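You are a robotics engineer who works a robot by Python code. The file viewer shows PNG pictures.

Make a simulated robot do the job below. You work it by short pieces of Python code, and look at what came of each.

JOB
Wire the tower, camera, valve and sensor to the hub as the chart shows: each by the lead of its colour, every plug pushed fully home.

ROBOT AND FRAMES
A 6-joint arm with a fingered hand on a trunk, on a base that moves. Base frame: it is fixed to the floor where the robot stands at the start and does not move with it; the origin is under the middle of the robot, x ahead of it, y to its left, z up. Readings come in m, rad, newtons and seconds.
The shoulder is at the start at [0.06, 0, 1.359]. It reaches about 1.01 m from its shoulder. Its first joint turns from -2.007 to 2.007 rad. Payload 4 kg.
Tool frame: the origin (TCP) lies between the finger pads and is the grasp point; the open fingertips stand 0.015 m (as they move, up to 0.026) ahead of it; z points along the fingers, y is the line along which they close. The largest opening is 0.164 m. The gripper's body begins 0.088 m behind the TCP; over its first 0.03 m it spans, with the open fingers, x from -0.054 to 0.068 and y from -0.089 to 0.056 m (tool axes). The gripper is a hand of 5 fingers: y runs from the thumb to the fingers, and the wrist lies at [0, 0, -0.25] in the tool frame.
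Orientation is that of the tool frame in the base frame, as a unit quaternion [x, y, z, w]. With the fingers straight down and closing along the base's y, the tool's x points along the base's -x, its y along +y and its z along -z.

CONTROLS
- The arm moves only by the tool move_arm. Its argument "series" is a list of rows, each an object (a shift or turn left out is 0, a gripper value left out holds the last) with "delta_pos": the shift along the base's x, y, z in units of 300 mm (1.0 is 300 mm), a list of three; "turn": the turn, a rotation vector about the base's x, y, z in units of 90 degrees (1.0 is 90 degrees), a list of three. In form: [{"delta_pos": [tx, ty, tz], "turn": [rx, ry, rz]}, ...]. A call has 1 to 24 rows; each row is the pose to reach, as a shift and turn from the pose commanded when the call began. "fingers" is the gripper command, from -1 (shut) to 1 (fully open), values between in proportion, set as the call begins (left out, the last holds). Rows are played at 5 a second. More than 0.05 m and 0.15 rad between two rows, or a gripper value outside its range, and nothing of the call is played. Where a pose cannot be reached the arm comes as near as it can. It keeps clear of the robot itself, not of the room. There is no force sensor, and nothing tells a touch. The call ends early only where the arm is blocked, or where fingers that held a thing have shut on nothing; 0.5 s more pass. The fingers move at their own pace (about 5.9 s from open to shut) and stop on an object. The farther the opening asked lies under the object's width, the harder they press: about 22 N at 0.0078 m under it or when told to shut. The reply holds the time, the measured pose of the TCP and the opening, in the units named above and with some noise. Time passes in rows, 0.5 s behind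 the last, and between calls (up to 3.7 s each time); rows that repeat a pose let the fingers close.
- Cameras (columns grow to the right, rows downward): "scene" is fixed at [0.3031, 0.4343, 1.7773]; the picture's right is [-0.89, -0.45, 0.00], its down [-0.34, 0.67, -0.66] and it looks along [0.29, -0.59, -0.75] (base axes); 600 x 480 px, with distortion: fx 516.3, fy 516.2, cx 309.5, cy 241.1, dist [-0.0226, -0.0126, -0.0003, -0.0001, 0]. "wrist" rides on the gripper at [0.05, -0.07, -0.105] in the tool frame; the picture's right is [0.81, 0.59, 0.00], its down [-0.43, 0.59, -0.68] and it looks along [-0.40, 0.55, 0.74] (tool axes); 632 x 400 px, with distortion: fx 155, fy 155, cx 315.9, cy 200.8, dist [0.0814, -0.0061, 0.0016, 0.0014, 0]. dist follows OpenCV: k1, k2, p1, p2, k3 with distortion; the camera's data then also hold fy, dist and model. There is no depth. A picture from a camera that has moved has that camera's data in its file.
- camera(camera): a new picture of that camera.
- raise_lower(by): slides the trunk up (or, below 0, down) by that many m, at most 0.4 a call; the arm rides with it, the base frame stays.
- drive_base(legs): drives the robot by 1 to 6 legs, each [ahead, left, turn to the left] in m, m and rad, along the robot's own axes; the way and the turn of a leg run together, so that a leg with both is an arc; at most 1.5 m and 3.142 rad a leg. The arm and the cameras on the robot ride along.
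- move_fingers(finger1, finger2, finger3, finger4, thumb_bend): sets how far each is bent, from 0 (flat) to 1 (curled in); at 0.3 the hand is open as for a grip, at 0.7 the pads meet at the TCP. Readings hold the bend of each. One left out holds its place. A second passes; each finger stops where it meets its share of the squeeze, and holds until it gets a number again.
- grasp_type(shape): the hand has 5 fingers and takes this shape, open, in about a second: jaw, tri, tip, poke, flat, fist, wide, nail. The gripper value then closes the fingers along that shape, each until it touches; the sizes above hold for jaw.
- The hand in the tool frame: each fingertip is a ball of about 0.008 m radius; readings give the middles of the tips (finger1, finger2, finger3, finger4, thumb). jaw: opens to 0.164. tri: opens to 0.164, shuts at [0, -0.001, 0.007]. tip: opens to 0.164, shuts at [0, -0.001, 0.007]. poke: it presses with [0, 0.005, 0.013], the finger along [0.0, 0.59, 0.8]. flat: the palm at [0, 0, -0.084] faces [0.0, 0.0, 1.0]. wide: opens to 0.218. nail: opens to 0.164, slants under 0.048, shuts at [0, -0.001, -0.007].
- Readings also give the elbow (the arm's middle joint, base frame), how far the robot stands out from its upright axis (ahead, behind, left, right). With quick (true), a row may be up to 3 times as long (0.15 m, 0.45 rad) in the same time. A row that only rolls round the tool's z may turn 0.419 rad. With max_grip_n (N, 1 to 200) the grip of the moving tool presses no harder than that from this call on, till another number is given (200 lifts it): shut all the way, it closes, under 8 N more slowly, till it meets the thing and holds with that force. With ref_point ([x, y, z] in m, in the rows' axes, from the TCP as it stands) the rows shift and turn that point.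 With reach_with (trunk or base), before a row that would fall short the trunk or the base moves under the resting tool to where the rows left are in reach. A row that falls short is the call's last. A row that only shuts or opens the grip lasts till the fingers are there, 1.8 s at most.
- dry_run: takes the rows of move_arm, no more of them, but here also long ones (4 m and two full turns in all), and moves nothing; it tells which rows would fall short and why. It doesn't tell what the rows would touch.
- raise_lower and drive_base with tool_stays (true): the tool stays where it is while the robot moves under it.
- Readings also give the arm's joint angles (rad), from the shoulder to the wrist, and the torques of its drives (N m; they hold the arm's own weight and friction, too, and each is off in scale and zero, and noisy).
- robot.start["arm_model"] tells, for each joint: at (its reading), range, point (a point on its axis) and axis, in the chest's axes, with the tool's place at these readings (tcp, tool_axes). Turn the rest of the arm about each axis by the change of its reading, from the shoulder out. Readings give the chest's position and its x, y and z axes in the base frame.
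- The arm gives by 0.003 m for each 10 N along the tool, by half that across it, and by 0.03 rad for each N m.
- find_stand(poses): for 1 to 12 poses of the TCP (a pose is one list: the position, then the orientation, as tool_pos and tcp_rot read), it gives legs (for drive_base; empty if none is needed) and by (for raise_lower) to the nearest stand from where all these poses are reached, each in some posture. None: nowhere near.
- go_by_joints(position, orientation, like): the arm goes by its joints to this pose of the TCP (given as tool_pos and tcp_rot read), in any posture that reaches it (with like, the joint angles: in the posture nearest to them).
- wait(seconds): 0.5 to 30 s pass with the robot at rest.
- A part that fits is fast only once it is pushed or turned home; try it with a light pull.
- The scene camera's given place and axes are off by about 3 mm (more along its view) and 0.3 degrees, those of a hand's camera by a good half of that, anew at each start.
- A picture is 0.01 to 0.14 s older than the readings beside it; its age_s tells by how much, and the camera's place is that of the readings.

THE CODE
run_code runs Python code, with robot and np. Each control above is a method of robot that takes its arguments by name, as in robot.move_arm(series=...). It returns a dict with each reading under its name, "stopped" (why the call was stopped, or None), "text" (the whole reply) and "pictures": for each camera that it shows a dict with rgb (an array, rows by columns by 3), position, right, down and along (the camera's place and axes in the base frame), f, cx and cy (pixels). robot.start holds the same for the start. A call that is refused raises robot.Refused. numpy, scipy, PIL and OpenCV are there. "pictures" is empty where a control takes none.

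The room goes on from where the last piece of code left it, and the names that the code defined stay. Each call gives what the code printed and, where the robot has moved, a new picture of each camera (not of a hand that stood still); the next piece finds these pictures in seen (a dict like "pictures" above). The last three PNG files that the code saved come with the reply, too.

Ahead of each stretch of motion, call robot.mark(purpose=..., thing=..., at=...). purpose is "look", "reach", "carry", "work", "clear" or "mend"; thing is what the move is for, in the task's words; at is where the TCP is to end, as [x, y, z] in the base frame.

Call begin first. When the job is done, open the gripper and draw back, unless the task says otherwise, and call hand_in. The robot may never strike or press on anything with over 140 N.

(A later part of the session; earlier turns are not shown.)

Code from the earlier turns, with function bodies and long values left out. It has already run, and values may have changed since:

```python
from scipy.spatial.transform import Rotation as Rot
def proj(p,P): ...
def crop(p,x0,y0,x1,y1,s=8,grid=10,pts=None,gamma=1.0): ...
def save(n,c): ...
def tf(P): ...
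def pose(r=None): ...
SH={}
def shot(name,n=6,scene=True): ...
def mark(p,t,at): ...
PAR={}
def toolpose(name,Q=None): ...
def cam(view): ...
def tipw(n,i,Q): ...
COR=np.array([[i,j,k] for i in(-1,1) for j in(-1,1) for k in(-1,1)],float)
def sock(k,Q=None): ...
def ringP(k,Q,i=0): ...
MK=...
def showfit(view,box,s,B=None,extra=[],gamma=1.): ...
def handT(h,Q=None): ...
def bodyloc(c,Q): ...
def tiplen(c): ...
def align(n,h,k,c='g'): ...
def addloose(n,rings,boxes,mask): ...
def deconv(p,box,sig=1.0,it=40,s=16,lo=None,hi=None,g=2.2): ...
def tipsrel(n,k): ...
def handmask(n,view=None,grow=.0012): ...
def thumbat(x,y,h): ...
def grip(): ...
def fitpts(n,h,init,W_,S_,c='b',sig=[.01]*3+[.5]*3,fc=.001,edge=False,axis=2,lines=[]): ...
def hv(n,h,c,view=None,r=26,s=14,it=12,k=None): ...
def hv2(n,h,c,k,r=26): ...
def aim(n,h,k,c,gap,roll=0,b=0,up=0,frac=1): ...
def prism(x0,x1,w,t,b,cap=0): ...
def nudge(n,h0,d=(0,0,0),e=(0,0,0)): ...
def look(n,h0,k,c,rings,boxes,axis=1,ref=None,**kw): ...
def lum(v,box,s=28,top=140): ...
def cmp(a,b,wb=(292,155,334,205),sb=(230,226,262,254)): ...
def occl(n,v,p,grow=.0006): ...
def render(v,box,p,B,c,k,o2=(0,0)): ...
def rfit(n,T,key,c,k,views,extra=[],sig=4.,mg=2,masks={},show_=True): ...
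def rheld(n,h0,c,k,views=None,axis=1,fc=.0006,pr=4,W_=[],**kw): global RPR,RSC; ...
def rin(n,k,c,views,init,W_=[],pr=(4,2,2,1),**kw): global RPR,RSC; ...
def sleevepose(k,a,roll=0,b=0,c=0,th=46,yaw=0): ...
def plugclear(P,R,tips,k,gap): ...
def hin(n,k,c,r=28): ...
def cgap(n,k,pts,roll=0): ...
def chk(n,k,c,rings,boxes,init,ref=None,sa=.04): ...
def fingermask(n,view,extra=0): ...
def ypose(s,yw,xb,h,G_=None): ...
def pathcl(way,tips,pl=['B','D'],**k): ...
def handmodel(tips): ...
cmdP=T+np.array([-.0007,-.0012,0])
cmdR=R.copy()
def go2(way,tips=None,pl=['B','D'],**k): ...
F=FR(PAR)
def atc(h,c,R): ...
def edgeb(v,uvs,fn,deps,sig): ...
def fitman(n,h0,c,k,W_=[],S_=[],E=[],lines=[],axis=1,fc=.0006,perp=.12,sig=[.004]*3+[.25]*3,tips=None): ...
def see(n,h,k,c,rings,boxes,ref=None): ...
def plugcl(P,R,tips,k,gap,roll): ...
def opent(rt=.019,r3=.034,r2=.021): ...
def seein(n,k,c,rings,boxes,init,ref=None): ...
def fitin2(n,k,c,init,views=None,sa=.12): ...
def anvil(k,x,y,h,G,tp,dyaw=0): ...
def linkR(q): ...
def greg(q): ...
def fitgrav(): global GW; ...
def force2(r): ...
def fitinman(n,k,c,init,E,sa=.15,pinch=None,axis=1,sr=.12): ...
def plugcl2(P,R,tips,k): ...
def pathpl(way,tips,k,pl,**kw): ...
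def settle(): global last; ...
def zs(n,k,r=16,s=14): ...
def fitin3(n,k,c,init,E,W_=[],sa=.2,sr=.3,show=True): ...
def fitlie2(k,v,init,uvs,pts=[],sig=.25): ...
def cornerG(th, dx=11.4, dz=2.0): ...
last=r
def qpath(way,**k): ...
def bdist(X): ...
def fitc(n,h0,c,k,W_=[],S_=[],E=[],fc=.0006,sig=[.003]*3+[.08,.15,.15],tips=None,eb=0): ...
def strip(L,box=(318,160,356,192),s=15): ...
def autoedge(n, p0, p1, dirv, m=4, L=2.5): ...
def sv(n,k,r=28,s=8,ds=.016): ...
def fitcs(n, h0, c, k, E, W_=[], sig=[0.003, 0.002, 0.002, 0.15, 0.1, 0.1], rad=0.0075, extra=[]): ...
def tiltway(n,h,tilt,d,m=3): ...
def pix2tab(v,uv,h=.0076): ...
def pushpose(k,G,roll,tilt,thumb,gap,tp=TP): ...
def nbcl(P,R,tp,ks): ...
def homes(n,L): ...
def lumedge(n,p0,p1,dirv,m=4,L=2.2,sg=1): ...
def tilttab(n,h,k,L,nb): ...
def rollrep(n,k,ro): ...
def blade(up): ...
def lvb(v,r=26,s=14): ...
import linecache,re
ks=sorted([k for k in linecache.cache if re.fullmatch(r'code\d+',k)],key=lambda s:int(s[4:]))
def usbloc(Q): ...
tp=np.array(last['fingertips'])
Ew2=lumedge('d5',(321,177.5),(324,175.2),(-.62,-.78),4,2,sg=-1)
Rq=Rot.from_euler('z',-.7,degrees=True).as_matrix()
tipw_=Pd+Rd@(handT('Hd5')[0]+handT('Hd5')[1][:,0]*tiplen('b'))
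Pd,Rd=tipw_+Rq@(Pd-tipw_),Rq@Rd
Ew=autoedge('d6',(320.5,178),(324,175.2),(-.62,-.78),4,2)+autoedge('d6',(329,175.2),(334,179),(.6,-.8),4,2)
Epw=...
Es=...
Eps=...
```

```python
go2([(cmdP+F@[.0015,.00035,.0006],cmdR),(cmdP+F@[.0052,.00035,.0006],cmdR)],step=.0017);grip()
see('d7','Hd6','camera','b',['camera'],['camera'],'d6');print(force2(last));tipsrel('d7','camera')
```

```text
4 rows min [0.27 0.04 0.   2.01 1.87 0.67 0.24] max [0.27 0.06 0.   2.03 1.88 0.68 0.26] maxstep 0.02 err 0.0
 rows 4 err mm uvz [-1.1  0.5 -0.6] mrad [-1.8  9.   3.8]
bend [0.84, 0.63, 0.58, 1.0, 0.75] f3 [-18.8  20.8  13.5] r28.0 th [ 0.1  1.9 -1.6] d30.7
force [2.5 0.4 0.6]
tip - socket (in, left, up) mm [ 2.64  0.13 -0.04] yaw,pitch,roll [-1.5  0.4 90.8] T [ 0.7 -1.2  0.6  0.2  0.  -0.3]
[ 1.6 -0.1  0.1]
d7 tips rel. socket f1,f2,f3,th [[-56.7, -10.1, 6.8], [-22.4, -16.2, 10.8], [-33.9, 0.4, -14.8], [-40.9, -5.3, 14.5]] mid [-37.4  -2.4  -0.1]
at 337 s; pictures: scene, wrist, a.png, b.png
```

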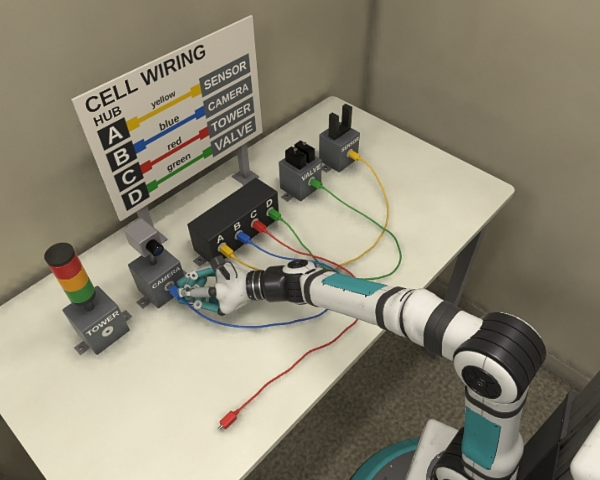

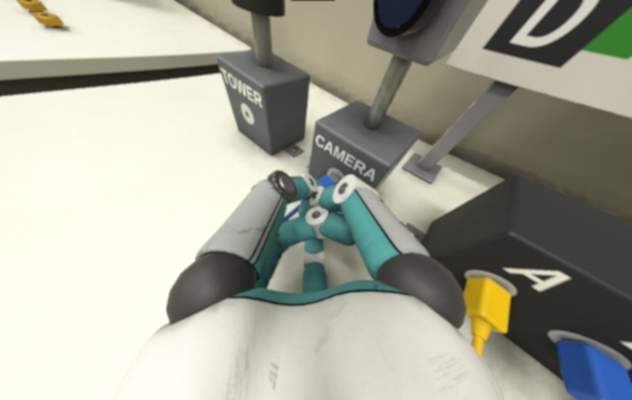

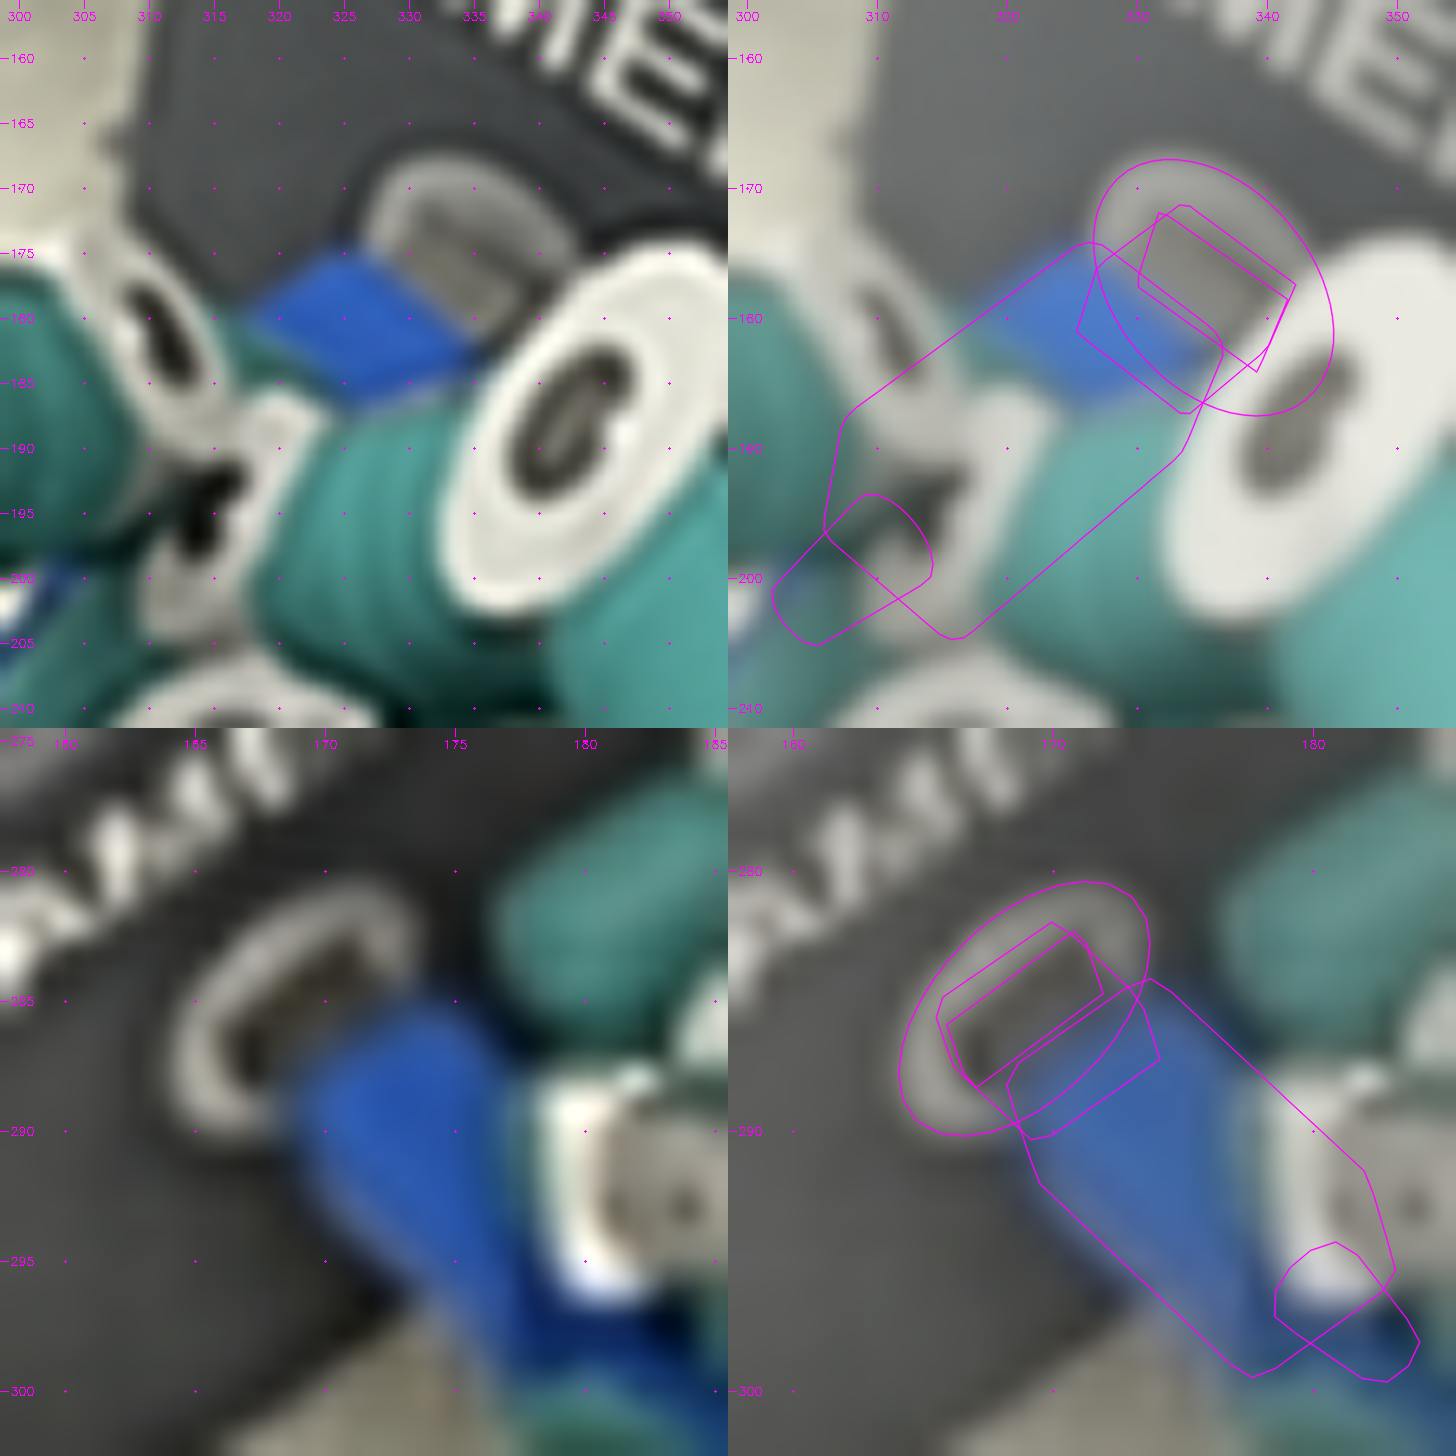

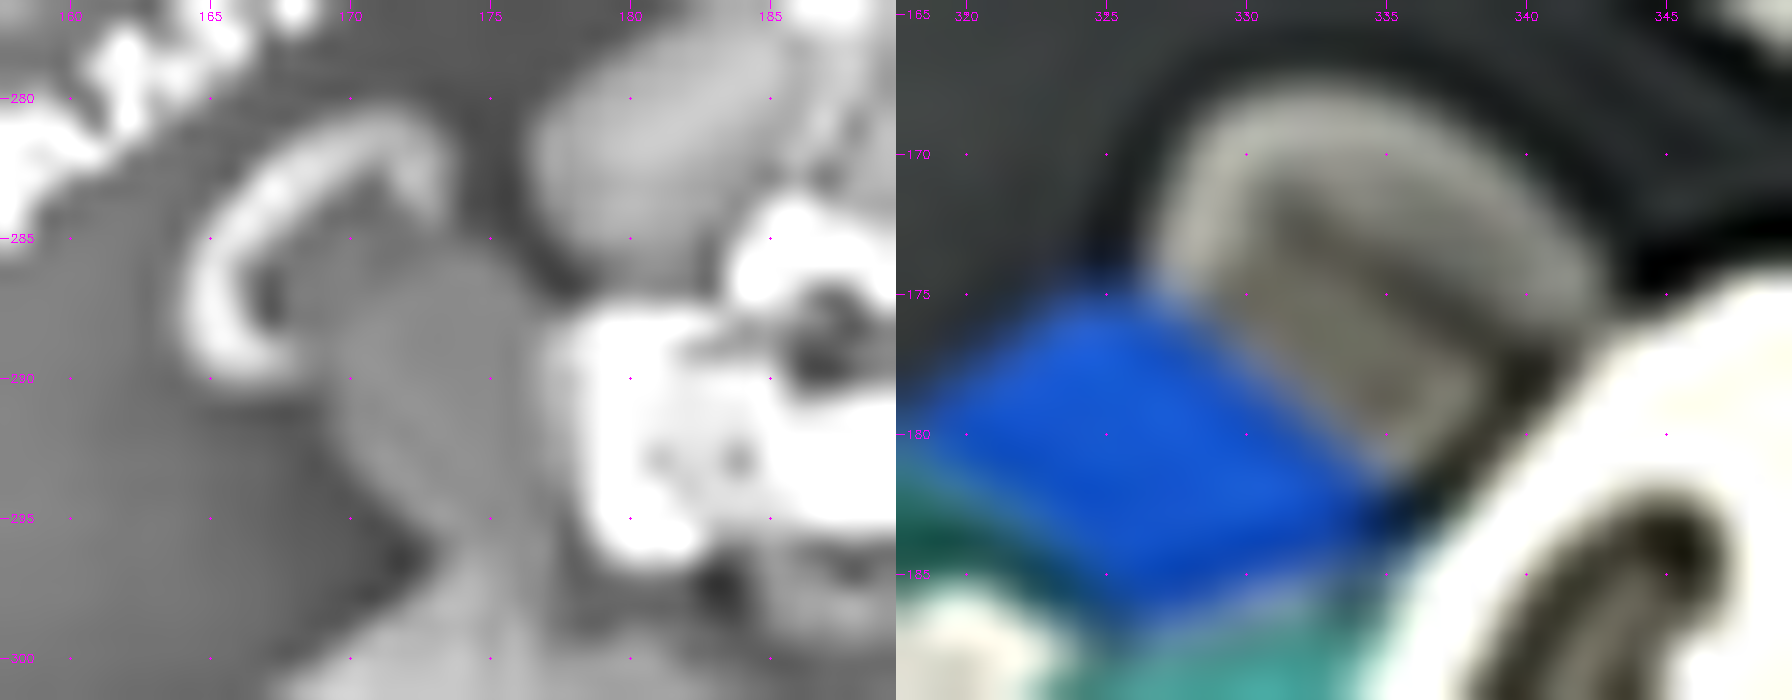

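```python
shot('d7',n=16);addloose('d7',['camera'],['camera'],handmask('d7')|MK['g39'])
Ew=autoedge('d7',(319.5,177.9),(322.5,175.7),(-.6,-.8),4,2)+autoedge('d7',(328.5,176.6),(333.5,180.6),(.62,-.78),4,2)
Es=autoedge('d7_s',(170.5,287.2),(172.8,285.7),(-.55,-.83),3,2)+lumedge('d7_s',(175.3,285.7),(176.2,286.8),(.75,-.65),2,1,sg=-1)+lumedge('d7_s',(169.3,290.8),(169.5,291.7),(-.96,.25),2,1.3,sg=-1)+lumedge('d7_s',(170.3,293.3),(172.4,295.4),(-.7,.7),3,1.3,sg=-1)+autoedge('d7_s',(174,297),(176,299.3),(-.72,.7),3,2)
for e in(Ew,Es): print(np.array(e).tolist())
fitc('d7','Hd6','b','camera',E=[('','body',Ew,.35)],sig=[.002]*3+[.05,.1,.05])
fitc('d7','Hd6','b','camera',E=[('_s','body',Es,.25)],sig=[.002]*3+[.05,.1,.05])
fitc('d7','Hd6','b','camera',E=[('','body',Ew,.35),('_s','body',Es,.25)],sig=[.002]*3+[.05,.1,.05]);hv2('d7','Hd7','b','camera')
save('/tmp/b.png',np.hstack([deconv(SH[n],(160,276,200,312),s=22,it=3,hi=200) for n in('d6_s','d7_s')]))
save('/tmp/c.png',np.hstack([crop(SH[n],275,160,350,230,12,5,gamma=.7) for n in('d6','d7')]))
```

```text
[[319.52, 177.92], [320.55, 177.24], [321.57, 176.53], [322.59, 175.82], [328.46, 176.65], [330.11, 178.01], [331.73, 179.39], [333.39, 180.74]]
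[[170.4, 287.05], [171.54, 286.29], [172.72, 285.58], [175.39, 285.62], [176.41, 286.61], [169.33, 290.79], [169.43, 291.72], [170.27, 293.33], [171.3, 294.4], [172.38, 295.42], [174.38, 296.63], [175.41, 297.75], [176.36, 298.95]]
Hd7 [  1.2 -13.3  -1.3] [28.9  4.3 -9.2] sd [0.7 0.6 0.7] [2.6 4.  2.4] 
 res [[0.1, 0.0, -0.0, -0.0, 0.1, 0.0, -0.2, -0.2], [-0.6, -0.4]]
 tips in plug f1,f2,f3,th [[-31.0, 6.9, 13.0], [3.5, 11.4, 17.6], [-8.5, -14.7, 2.0], [-15.5, 14.7, 7.3]] world ypr [-2.4  0.5 91.5]
tip - socket (in, left, up) mm [ 1.24  0.67 -0.33] yaw,pitch,roll [-2.4  0.5 91.5] T [ 0.7 -1.2  0.6  0.2  0.  -0.3]
Hd7 [  1.  -13.7  -0.8] [29.9  6.2 -9.4] sd [0.6 0.7 0.3] [2.2 1.5 2.6] 
 res [[0.1, 0.1, -0.2, 0.3, 0.0, -0.6, -0.0, 0.3, 0.7, 0.8, -0.9, -0.4, 0.5], [-0.6, -0.4]]
 tips in plug f1,f2,f3,th [[-31.3, 6.7, 11.3], [3.0, 11.9, 16.8], [-8.1, -14.7, 1.4], [-15.8, 14.7, 6.0]] world ypr [-0.8  1.5 92.5]
tip - socket (in, left, up) mm [ 1.1   0.75 -0.98] yaw,pitch,roll [-0.8  1.5 92.5] T [ 0.7 -1.2  0.6  0.2  0.  -0.3]
Hd7 [  0.8 -13.2  -0.7] [29.7  5.3 -7.7] sd [0.3 0.3 0.2] [2.  1.4 1.4] 
 res [[0.4, 0.2, 0.0, -0.1, 0.4, 0.3, 0.0, -0.1], [-0.1, -0.2, -0.5, 0.2, 0.1, -0.8, -0.2, 0.4, 0.7, 0.8, -1.0, -0.6, 0.3], [-0.3, -0.6]]
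 tips in plug f1,f2,f3,th [[-30.7, 7.2, 11.6], [3.7, 11.3, 17.1], [-8.2, -14.9, 1.6], [-14.9, 14.7, 6.2]] world ypr [-0.8 -0.4 92.2]
tip - socket (in, left, up) mm [0.76 0.96 0.37] yaw,pitch,roll [-0.8 -0.4 92.2] T [ 0.7 -1.2  0.6  0.2  0.  -0.3]
at 337 s; pictures: a.png, b.png, c.png
```

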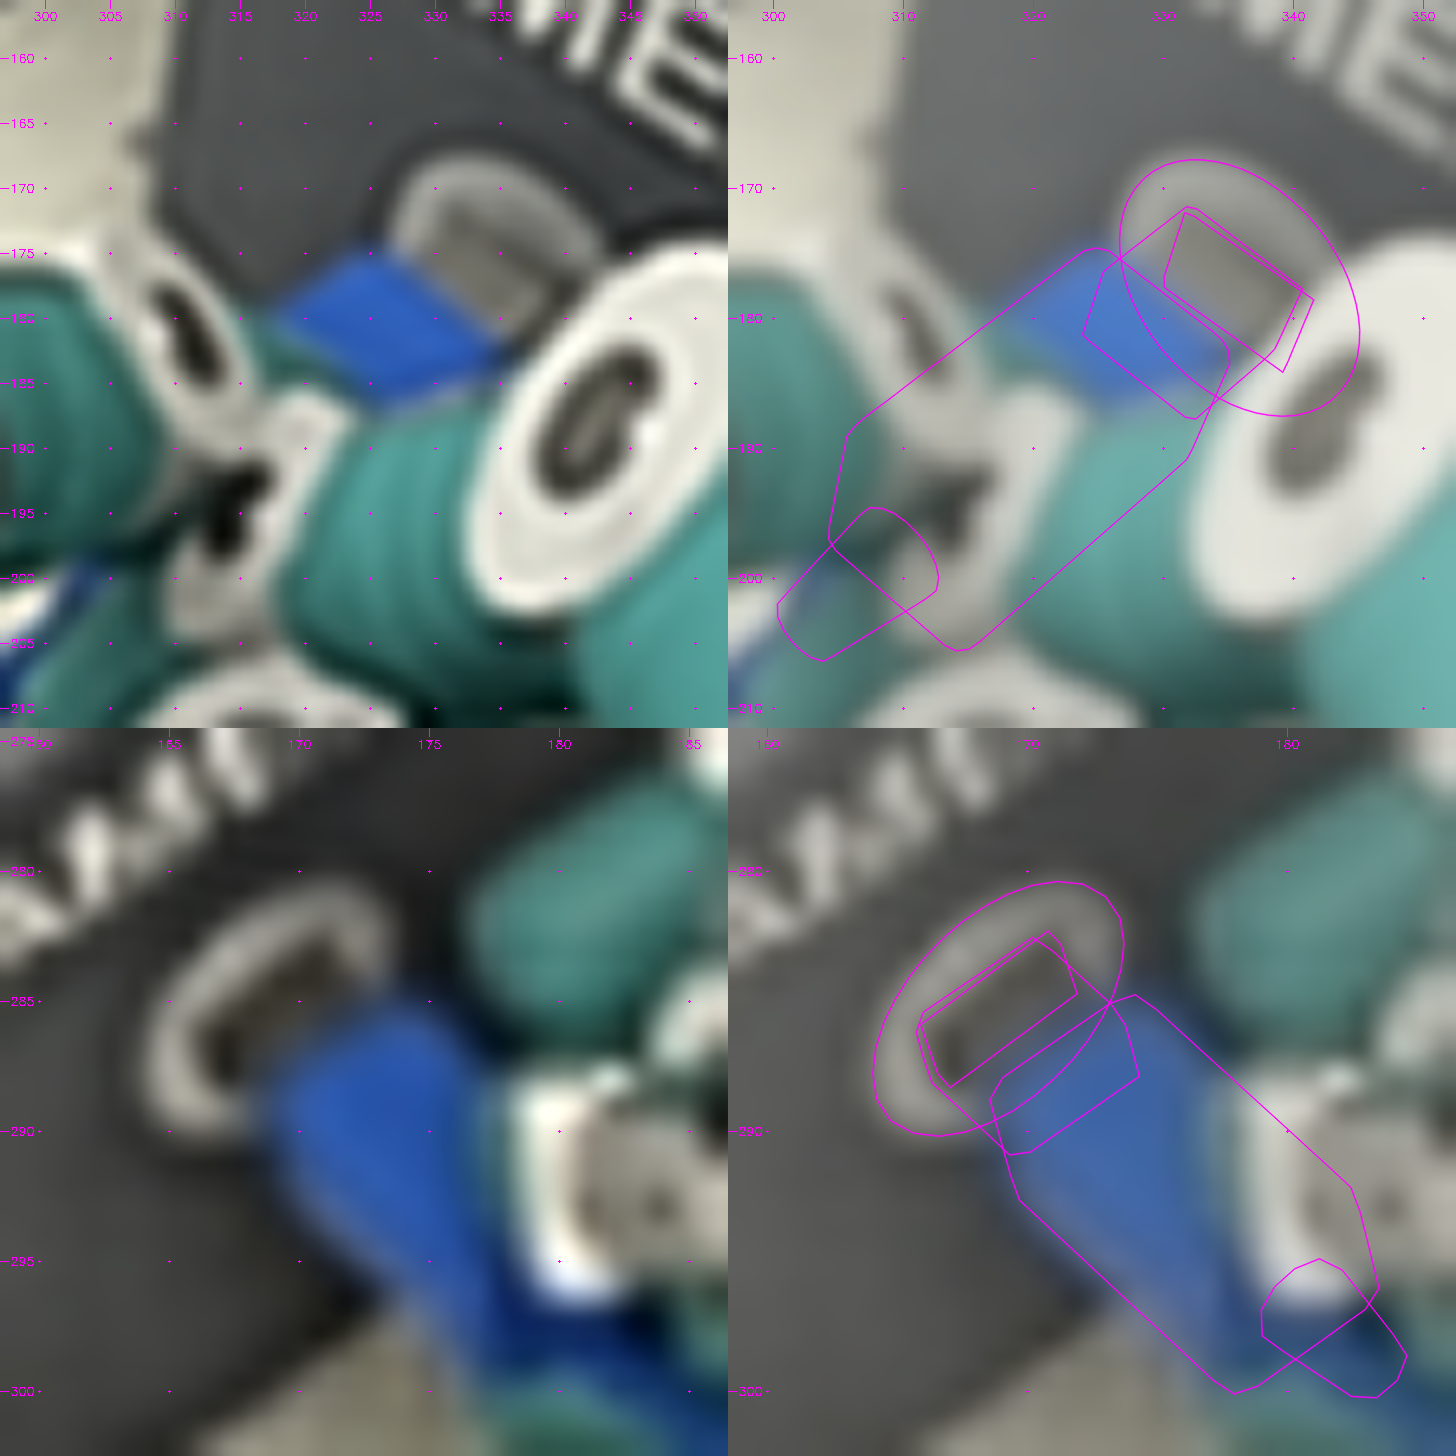

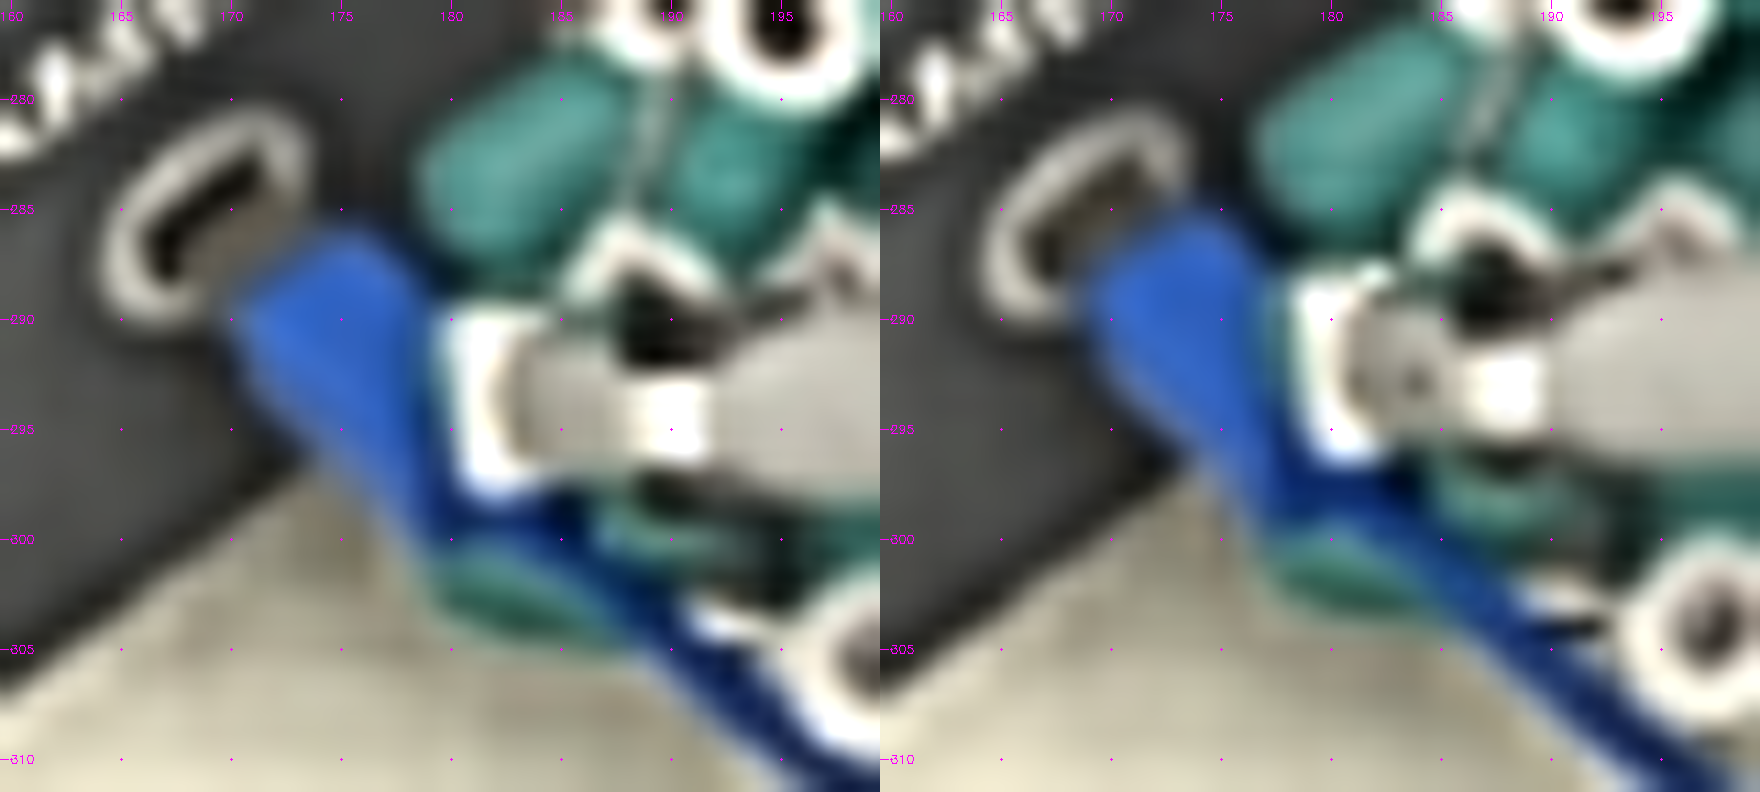

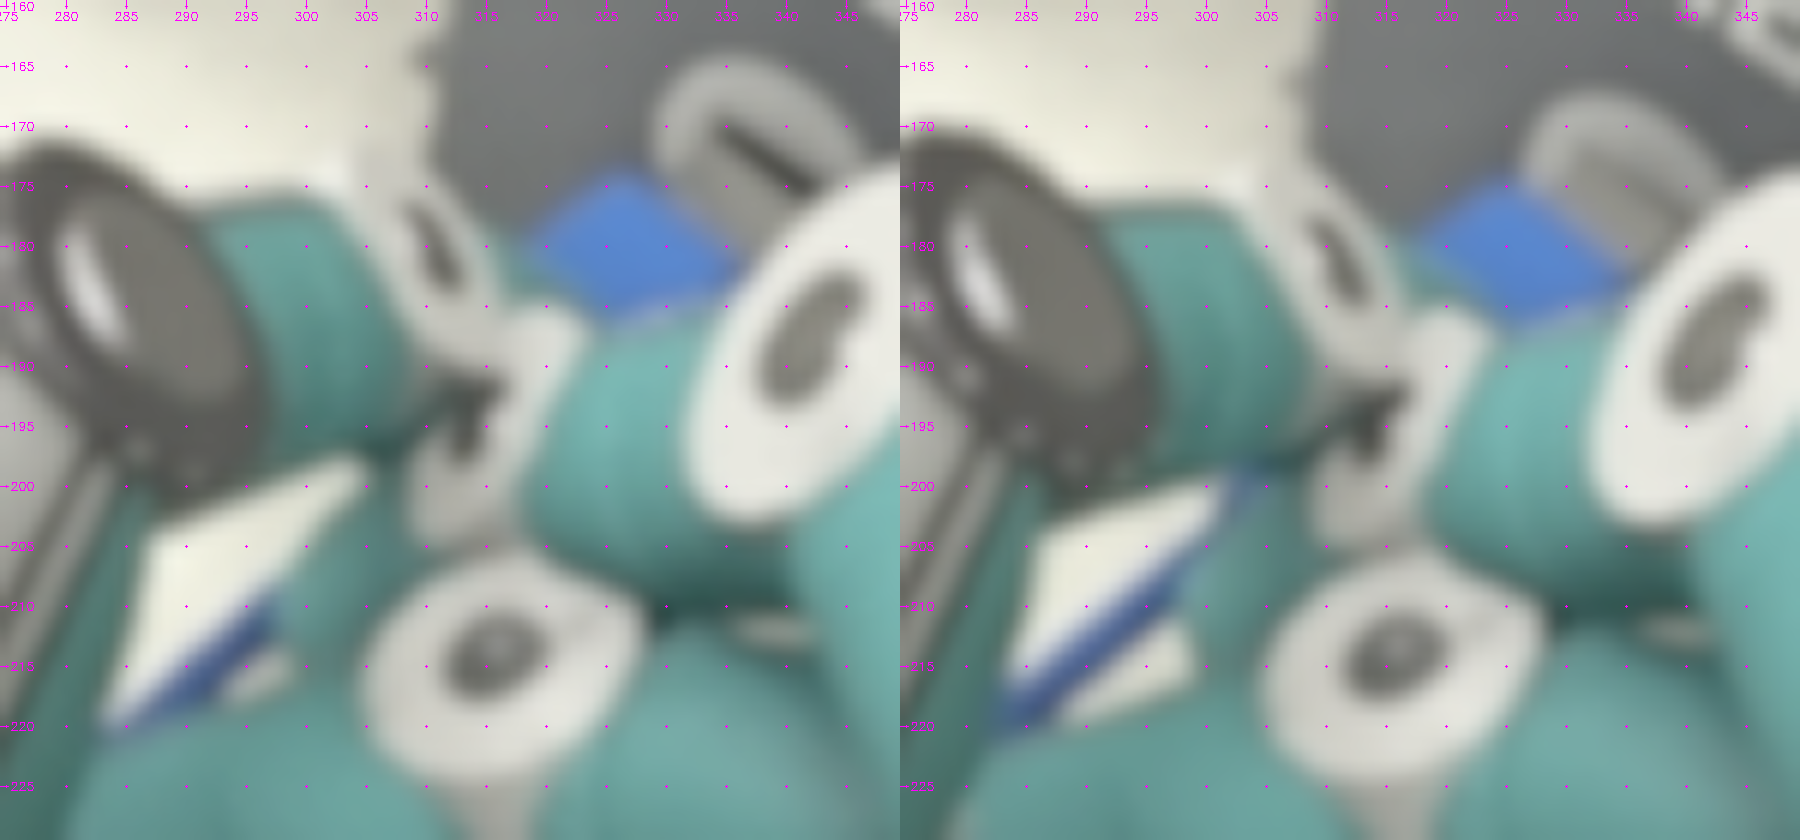

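```python
for n in SH:
    if n.startswith('b') and not n.endswith('_s') and 'T'+n in PAR:
        t=np.array([(tipw(n,i,PAR)-sock('B'))@F for i in (2,4)])*1e3
        if np.abs(t).max()<80:
            print(n,round(SH[n]['r']['time'],1),t.round(1).tolist(),force2(SH[n]['r']),end=' ')
            if 'H'+n in PAR: align(n,'H'+n,'B','b')
            else: print()
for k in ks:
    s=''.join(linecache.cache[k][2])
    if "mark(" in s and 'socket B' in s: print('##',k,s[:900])
```

```text
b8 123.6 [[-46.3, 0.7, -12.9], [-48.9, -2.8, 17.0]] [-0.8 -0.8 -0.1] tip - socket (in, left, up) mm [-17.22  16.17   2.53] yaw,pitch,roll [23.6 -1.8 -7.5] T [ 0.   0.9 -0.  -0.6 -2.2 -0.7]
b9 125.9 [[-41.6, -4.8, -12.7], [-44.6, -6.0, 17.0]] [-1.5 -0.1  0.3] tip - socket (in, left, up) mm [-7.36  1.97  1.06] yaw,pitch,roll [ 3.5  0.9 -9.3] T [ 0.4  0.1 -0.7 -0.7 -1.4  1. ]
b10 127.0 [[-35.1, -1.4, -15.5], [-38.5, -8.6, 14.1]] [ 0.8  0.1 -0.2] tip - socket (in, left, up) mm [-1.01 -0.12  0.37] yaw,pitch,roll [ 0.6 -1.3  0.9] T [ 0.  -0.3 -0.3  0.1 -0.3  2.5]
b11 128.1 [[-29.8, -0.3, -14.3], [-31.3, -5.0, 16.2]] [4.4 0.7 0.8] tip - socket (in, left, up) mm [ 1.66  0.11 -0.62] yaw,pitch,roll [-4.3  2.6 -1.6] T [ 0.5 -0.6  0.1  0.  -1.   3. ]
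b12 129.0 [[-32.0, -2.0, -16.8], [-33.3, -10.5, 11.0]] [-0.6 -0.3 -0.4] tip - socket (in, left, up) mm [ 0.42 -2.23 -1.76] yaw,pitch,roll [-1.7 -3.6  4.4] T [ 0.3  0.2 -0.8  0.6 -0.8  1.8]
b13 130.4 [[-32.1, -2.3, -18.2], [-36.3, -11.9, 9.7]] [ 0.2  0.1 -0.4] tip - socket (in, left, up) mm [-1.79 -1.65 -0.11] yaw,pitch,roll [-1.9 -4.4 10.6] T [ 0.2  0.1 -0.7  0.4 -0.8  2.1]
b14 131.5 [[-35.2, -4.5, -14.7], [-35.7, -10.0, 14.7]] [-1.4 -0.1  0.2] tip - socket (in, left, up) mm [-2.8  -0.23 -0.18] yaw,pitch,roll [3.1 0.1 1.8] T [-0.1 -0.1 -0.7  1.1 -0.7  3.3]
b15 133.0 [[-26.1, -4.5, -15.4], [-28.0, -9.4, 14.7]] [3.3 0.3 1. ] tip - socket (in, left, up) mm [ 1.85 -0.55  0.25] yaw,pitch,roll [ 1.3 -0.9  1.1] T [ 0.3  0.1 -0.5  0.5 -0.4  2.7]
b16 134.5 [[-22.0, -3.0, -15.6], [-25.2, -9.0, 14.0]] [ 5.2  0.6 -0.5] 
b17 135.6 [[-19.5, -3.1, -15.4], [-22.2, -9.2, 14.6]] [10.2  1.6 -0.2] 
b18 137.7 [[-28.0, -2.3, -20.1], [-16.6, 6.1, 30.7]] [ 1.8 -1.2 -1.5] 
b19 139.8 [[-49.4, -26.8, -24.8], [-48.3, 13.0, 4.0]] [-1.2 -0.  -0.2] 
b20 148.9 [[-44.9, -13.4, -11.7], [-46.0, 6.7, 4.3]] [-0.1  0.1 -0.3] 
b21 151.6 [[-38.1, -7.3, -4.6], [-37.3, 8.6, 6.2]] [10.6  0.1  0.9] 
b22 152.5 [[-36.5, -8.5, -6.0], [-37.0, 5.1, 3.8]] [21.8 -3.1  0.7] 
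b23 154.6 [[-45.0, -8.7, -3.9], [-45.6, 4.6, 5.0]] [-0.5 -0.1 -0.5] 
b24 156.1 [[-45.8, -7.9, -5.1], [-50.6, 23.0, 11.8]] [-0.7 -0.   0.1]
at 337 s; pictures: none, as the robot has not moved
```

```python
o=[];o2=[]
for n,k in(('b11','B'),('b15','B'),('b16','B'),('d7','camera')):
    x,y=np.round(proj(cam(n),sock(k))[0]).astype(int);o.append(np.vstack([deconv(SH[n],(x-17,y-13,x+11,y+13),s=17,it=25,hi=200),showfit(n,(x-17,y-13,x+11,y+13),17,[],[ringP(k,PAR),sock(k)+(COR*[1e-5,.00665,.0045])@F.T]+[sock(k)+(q+[-.0265,0,0])@F.T for q in(bodyloc('b',PAR),blade(0))],gamma=.8)]))
    v=n+'_s'
    if v in SH:
        x,y=np.round(proj(cam(v),sock(k))[0]).astype(int);bx=(x-8,y-8,x+14,y+16);o2.append(np.vstack([deconv(SH[v],bx,s=22,it=3,hi=200),showfit(v,bx,22,[],[ringP(k,PAR),sock(k)+(COR*[1e-5,.00665,.0045])@F.T]+[sock(k)+(q+[-.0265,0,0])@F.T for q in(bodyloc('b',PAR),blade(0))],gamma=.8)]))
save('/tmp/a.png',np.hstack(o));save('/tmp/b.png',np.hstack(o2))
ks=sorted([k for k in linecache.cache if re.fullmatch(r'code\d+',k)],key=lambda s:int(s[4:]))
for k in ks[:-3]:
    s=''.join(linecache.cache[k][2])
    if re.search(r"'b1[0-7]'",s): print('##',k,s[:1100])
```

```text
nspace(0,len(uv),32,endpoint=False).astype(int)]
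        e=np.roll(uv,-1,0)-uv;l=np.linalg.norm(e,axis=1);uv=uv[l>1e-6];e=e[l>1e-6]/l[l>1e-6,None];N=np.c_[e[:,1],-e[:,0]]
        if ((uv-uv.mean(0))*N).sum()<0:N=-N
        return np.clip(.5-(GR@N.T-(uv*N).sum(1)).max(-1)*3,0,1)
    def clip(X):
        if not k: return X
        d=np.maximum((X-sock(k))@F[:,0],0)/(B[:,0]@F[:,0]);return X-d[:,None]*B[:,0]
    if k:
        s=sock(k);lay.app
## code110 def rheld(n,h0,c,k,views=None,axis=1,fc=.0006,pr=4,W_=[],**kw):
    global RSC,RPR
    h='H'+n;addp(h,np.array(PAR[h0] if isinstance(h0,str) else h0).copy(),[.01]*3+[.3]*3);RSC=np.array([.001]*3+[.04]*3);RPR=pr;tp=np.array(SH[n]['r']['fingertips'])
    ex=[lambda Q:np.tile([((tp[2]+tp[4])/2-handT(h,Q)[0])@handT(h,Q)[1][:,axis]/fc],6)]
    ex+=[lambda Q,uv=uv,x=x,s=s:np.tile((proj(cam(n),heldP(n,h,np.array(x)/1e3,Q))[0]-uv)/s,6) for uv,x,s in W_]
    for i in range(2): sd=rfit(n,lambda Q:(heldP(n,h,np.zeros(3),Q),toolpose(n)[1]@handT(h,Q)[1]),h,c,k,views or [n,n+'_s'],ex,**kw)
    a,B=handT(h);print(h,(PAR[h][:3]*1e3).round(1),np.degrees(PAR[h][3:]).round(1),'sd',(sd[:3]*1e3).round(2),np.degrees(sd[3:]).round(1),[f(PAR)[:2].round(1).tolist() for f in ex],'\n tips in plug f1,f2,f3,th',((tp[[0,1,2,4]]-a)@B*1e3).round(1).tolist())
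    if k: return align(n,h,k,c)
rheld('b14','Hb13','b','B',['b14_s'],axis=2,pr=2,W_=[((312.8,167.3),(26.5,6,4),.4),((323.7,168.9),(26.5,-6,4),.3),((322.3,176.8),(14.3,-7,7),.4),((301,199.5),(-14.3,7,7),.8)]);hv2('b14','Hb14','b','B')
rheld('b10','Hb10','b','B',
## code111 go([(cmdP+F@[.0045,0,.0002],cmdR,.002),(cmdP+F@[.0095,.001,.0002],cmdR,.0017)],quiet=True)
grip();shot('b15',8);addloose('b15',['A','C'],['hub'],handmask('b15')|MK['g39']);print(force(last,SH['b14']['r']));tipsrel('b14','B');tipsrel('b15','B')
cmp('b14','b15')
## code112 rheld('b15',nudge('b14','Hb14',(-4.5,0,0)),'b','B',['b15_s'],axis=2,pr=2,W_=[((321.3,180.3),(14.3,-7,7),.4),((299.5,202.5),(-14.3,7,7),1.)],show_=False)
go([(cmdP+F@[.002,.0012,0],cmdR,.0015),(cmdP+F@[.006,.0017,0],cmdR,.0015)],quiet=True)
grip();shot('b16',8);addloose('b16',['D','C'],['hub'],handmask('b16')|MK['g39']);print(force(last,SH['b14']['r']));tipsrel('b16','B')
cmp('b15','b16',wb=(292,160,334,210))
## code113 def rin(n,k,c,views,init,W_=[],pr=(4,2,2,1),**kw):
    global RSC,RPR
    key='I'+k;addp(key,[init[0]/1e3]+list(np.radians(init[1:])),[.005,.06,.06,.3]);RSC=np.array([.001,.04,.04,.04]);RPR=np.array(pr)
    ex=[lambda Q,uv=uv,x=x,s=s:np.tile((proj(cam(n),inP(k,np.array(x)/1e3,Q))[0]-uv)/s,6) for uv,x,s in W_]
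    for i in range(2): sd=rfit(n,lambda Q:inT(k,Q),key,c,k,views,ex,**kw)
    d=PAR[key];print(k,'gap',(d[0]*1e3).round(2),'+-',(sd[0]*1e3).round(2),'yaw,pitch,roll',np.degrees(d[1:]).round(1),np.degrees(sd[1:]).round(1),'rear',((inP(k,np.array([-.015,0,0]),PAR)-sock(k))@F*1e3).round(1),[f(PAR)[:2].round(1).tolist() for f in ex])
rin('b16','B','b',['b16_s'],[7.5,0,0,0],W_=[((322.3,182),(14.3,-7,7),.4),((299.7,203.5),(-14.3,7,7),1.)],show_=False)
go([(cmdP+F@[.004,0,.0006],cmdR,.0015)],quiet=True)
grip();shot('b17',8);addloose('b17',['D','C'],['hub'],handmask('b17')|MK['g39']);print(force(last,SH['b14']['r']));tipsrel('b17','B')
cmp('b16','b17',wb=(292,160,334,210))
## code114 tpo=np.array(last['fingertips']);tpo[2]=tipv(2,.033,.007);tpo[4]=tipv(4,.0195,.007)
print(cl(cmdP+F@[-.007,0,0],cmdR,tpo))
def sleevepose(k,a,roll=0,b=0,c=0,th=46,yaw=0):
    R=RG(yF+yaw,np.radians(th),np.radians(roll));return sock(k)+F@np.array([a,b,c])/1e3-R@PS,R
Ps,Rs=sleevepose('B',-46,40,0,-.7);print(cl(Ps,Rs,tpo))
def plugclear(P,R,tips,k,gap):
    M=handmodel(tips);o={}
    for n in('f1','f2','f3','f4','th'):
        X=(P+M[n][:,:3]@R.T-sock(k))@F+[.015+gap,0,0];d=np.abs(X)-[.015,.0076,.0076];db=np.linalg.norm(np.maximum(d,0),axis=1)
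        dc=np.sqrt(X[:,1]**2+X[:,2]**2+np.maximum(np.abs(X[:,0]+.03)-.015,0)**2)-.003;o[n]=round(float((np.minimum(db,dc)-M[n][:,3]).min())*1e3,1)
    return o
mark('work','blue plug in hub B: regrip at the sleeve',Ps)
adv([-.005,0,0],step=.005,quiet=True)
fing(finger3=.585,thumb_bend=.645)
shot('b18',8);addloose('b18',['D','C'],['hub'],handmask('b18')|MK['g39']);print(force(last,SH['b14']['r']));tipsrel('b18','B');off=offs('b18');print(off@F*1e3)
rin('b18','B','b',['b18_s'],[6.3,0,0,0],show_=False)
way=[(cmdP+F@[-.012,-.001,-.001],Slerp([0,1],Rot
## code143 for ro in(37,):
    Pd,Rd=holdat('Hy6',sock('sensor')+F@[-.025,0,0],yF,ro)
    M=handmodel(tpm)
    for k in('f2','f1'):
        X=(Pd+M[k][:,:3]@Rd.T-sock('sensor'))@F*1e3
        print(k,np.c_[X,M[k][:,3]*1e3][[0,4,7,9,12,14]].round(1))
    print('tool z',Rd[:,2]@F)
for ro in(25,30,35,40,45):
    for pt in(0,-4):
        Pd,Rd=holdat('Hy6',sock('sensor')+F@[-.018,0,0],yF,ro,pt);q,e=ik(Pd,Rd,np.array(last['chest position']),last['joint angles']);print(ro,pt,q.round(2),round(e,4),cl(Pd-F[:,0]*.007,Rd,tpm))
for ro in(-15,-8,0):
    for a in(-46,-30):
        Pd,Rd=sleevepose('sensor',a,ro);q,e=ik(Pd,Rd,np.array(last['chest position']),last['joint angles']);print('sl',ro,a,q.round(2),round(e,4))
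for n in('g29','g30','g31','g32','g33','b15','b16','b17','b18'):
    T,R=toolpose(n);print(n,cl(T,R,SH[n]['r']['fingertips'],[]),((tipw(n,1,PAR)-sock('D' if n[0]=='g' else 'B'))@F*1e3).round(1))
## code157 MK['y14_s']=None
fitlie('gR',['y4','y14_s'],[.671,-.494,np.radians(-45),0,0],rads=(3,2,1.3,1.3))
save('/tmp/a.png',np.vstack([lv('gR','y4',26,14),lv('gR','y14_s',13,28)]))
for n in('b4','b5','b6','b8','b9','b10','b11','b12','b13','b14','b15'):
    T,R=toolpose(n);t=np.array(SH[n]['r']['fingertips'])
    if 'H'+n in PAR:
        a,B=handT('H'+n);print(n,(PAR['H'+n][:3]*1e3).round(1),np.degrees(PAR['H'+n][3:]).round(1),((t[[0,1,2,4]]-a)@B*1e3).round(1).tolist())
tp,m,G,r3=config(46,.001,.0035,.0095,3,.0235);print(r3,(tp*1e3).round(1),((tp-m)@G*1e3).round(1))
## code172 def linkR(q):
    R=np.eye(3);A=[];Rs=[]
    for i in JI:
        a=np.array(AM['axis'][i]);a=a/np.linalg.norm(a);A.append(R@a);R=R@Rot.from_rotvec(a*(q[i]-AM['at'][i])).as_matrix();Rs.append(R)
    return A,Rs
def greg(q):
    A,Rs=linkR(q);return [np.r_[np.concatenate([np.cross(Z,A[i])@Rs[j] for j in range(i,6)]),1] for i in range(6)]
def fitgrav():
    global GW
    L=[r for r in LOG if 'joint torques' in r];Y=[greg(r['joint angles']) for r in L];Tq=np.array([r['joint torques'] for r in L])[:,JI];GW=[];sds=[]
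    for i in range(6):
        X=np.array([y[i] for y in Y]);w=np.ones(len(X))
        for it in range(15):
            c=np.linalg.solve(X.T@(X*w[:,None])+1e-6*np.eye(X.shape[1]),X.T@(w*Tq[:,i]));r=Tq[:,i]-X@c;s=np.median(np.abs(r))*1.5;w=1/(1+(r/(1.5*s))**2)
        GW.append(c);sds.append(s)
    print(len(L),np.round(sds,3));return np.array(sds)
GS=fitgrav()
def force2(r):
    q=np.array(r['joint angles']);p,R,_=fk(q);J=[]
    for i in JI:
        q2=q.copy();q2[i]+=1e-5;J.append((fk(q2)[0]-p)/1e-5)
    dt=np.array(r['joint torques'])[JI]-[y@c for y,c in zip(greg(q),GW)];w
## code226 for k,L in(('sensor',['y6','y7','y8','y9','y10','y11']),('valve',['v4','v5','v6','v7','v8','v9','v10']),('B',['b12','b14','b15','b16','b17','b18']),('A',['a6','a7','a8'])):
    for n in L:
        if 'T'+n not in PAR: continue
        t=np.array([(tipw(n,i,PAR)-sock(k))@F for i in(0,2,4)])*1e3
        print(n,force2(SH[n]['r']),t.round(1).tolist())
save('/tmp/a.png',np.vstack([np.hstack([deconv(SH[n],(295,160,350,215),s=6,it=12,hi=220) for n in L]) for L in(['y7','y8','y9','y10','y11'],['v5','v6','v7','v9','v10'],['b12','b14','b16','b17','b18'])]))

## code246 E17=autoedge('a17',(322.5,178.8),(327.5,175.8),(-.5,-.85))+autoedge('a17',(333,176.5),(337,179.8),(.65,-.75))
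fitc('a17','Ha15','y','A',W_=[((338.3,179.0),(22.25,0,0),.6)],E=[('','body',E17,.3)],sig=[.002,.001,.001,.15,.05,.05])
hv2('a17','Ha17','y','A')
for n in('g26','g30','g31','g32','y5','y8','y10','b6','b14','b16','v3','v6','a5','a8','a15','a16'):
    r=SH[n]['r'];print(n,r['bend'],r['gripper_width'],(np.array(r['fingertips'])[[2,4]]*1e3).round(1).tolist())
at 337 s; pictures: a.png, b.png
```

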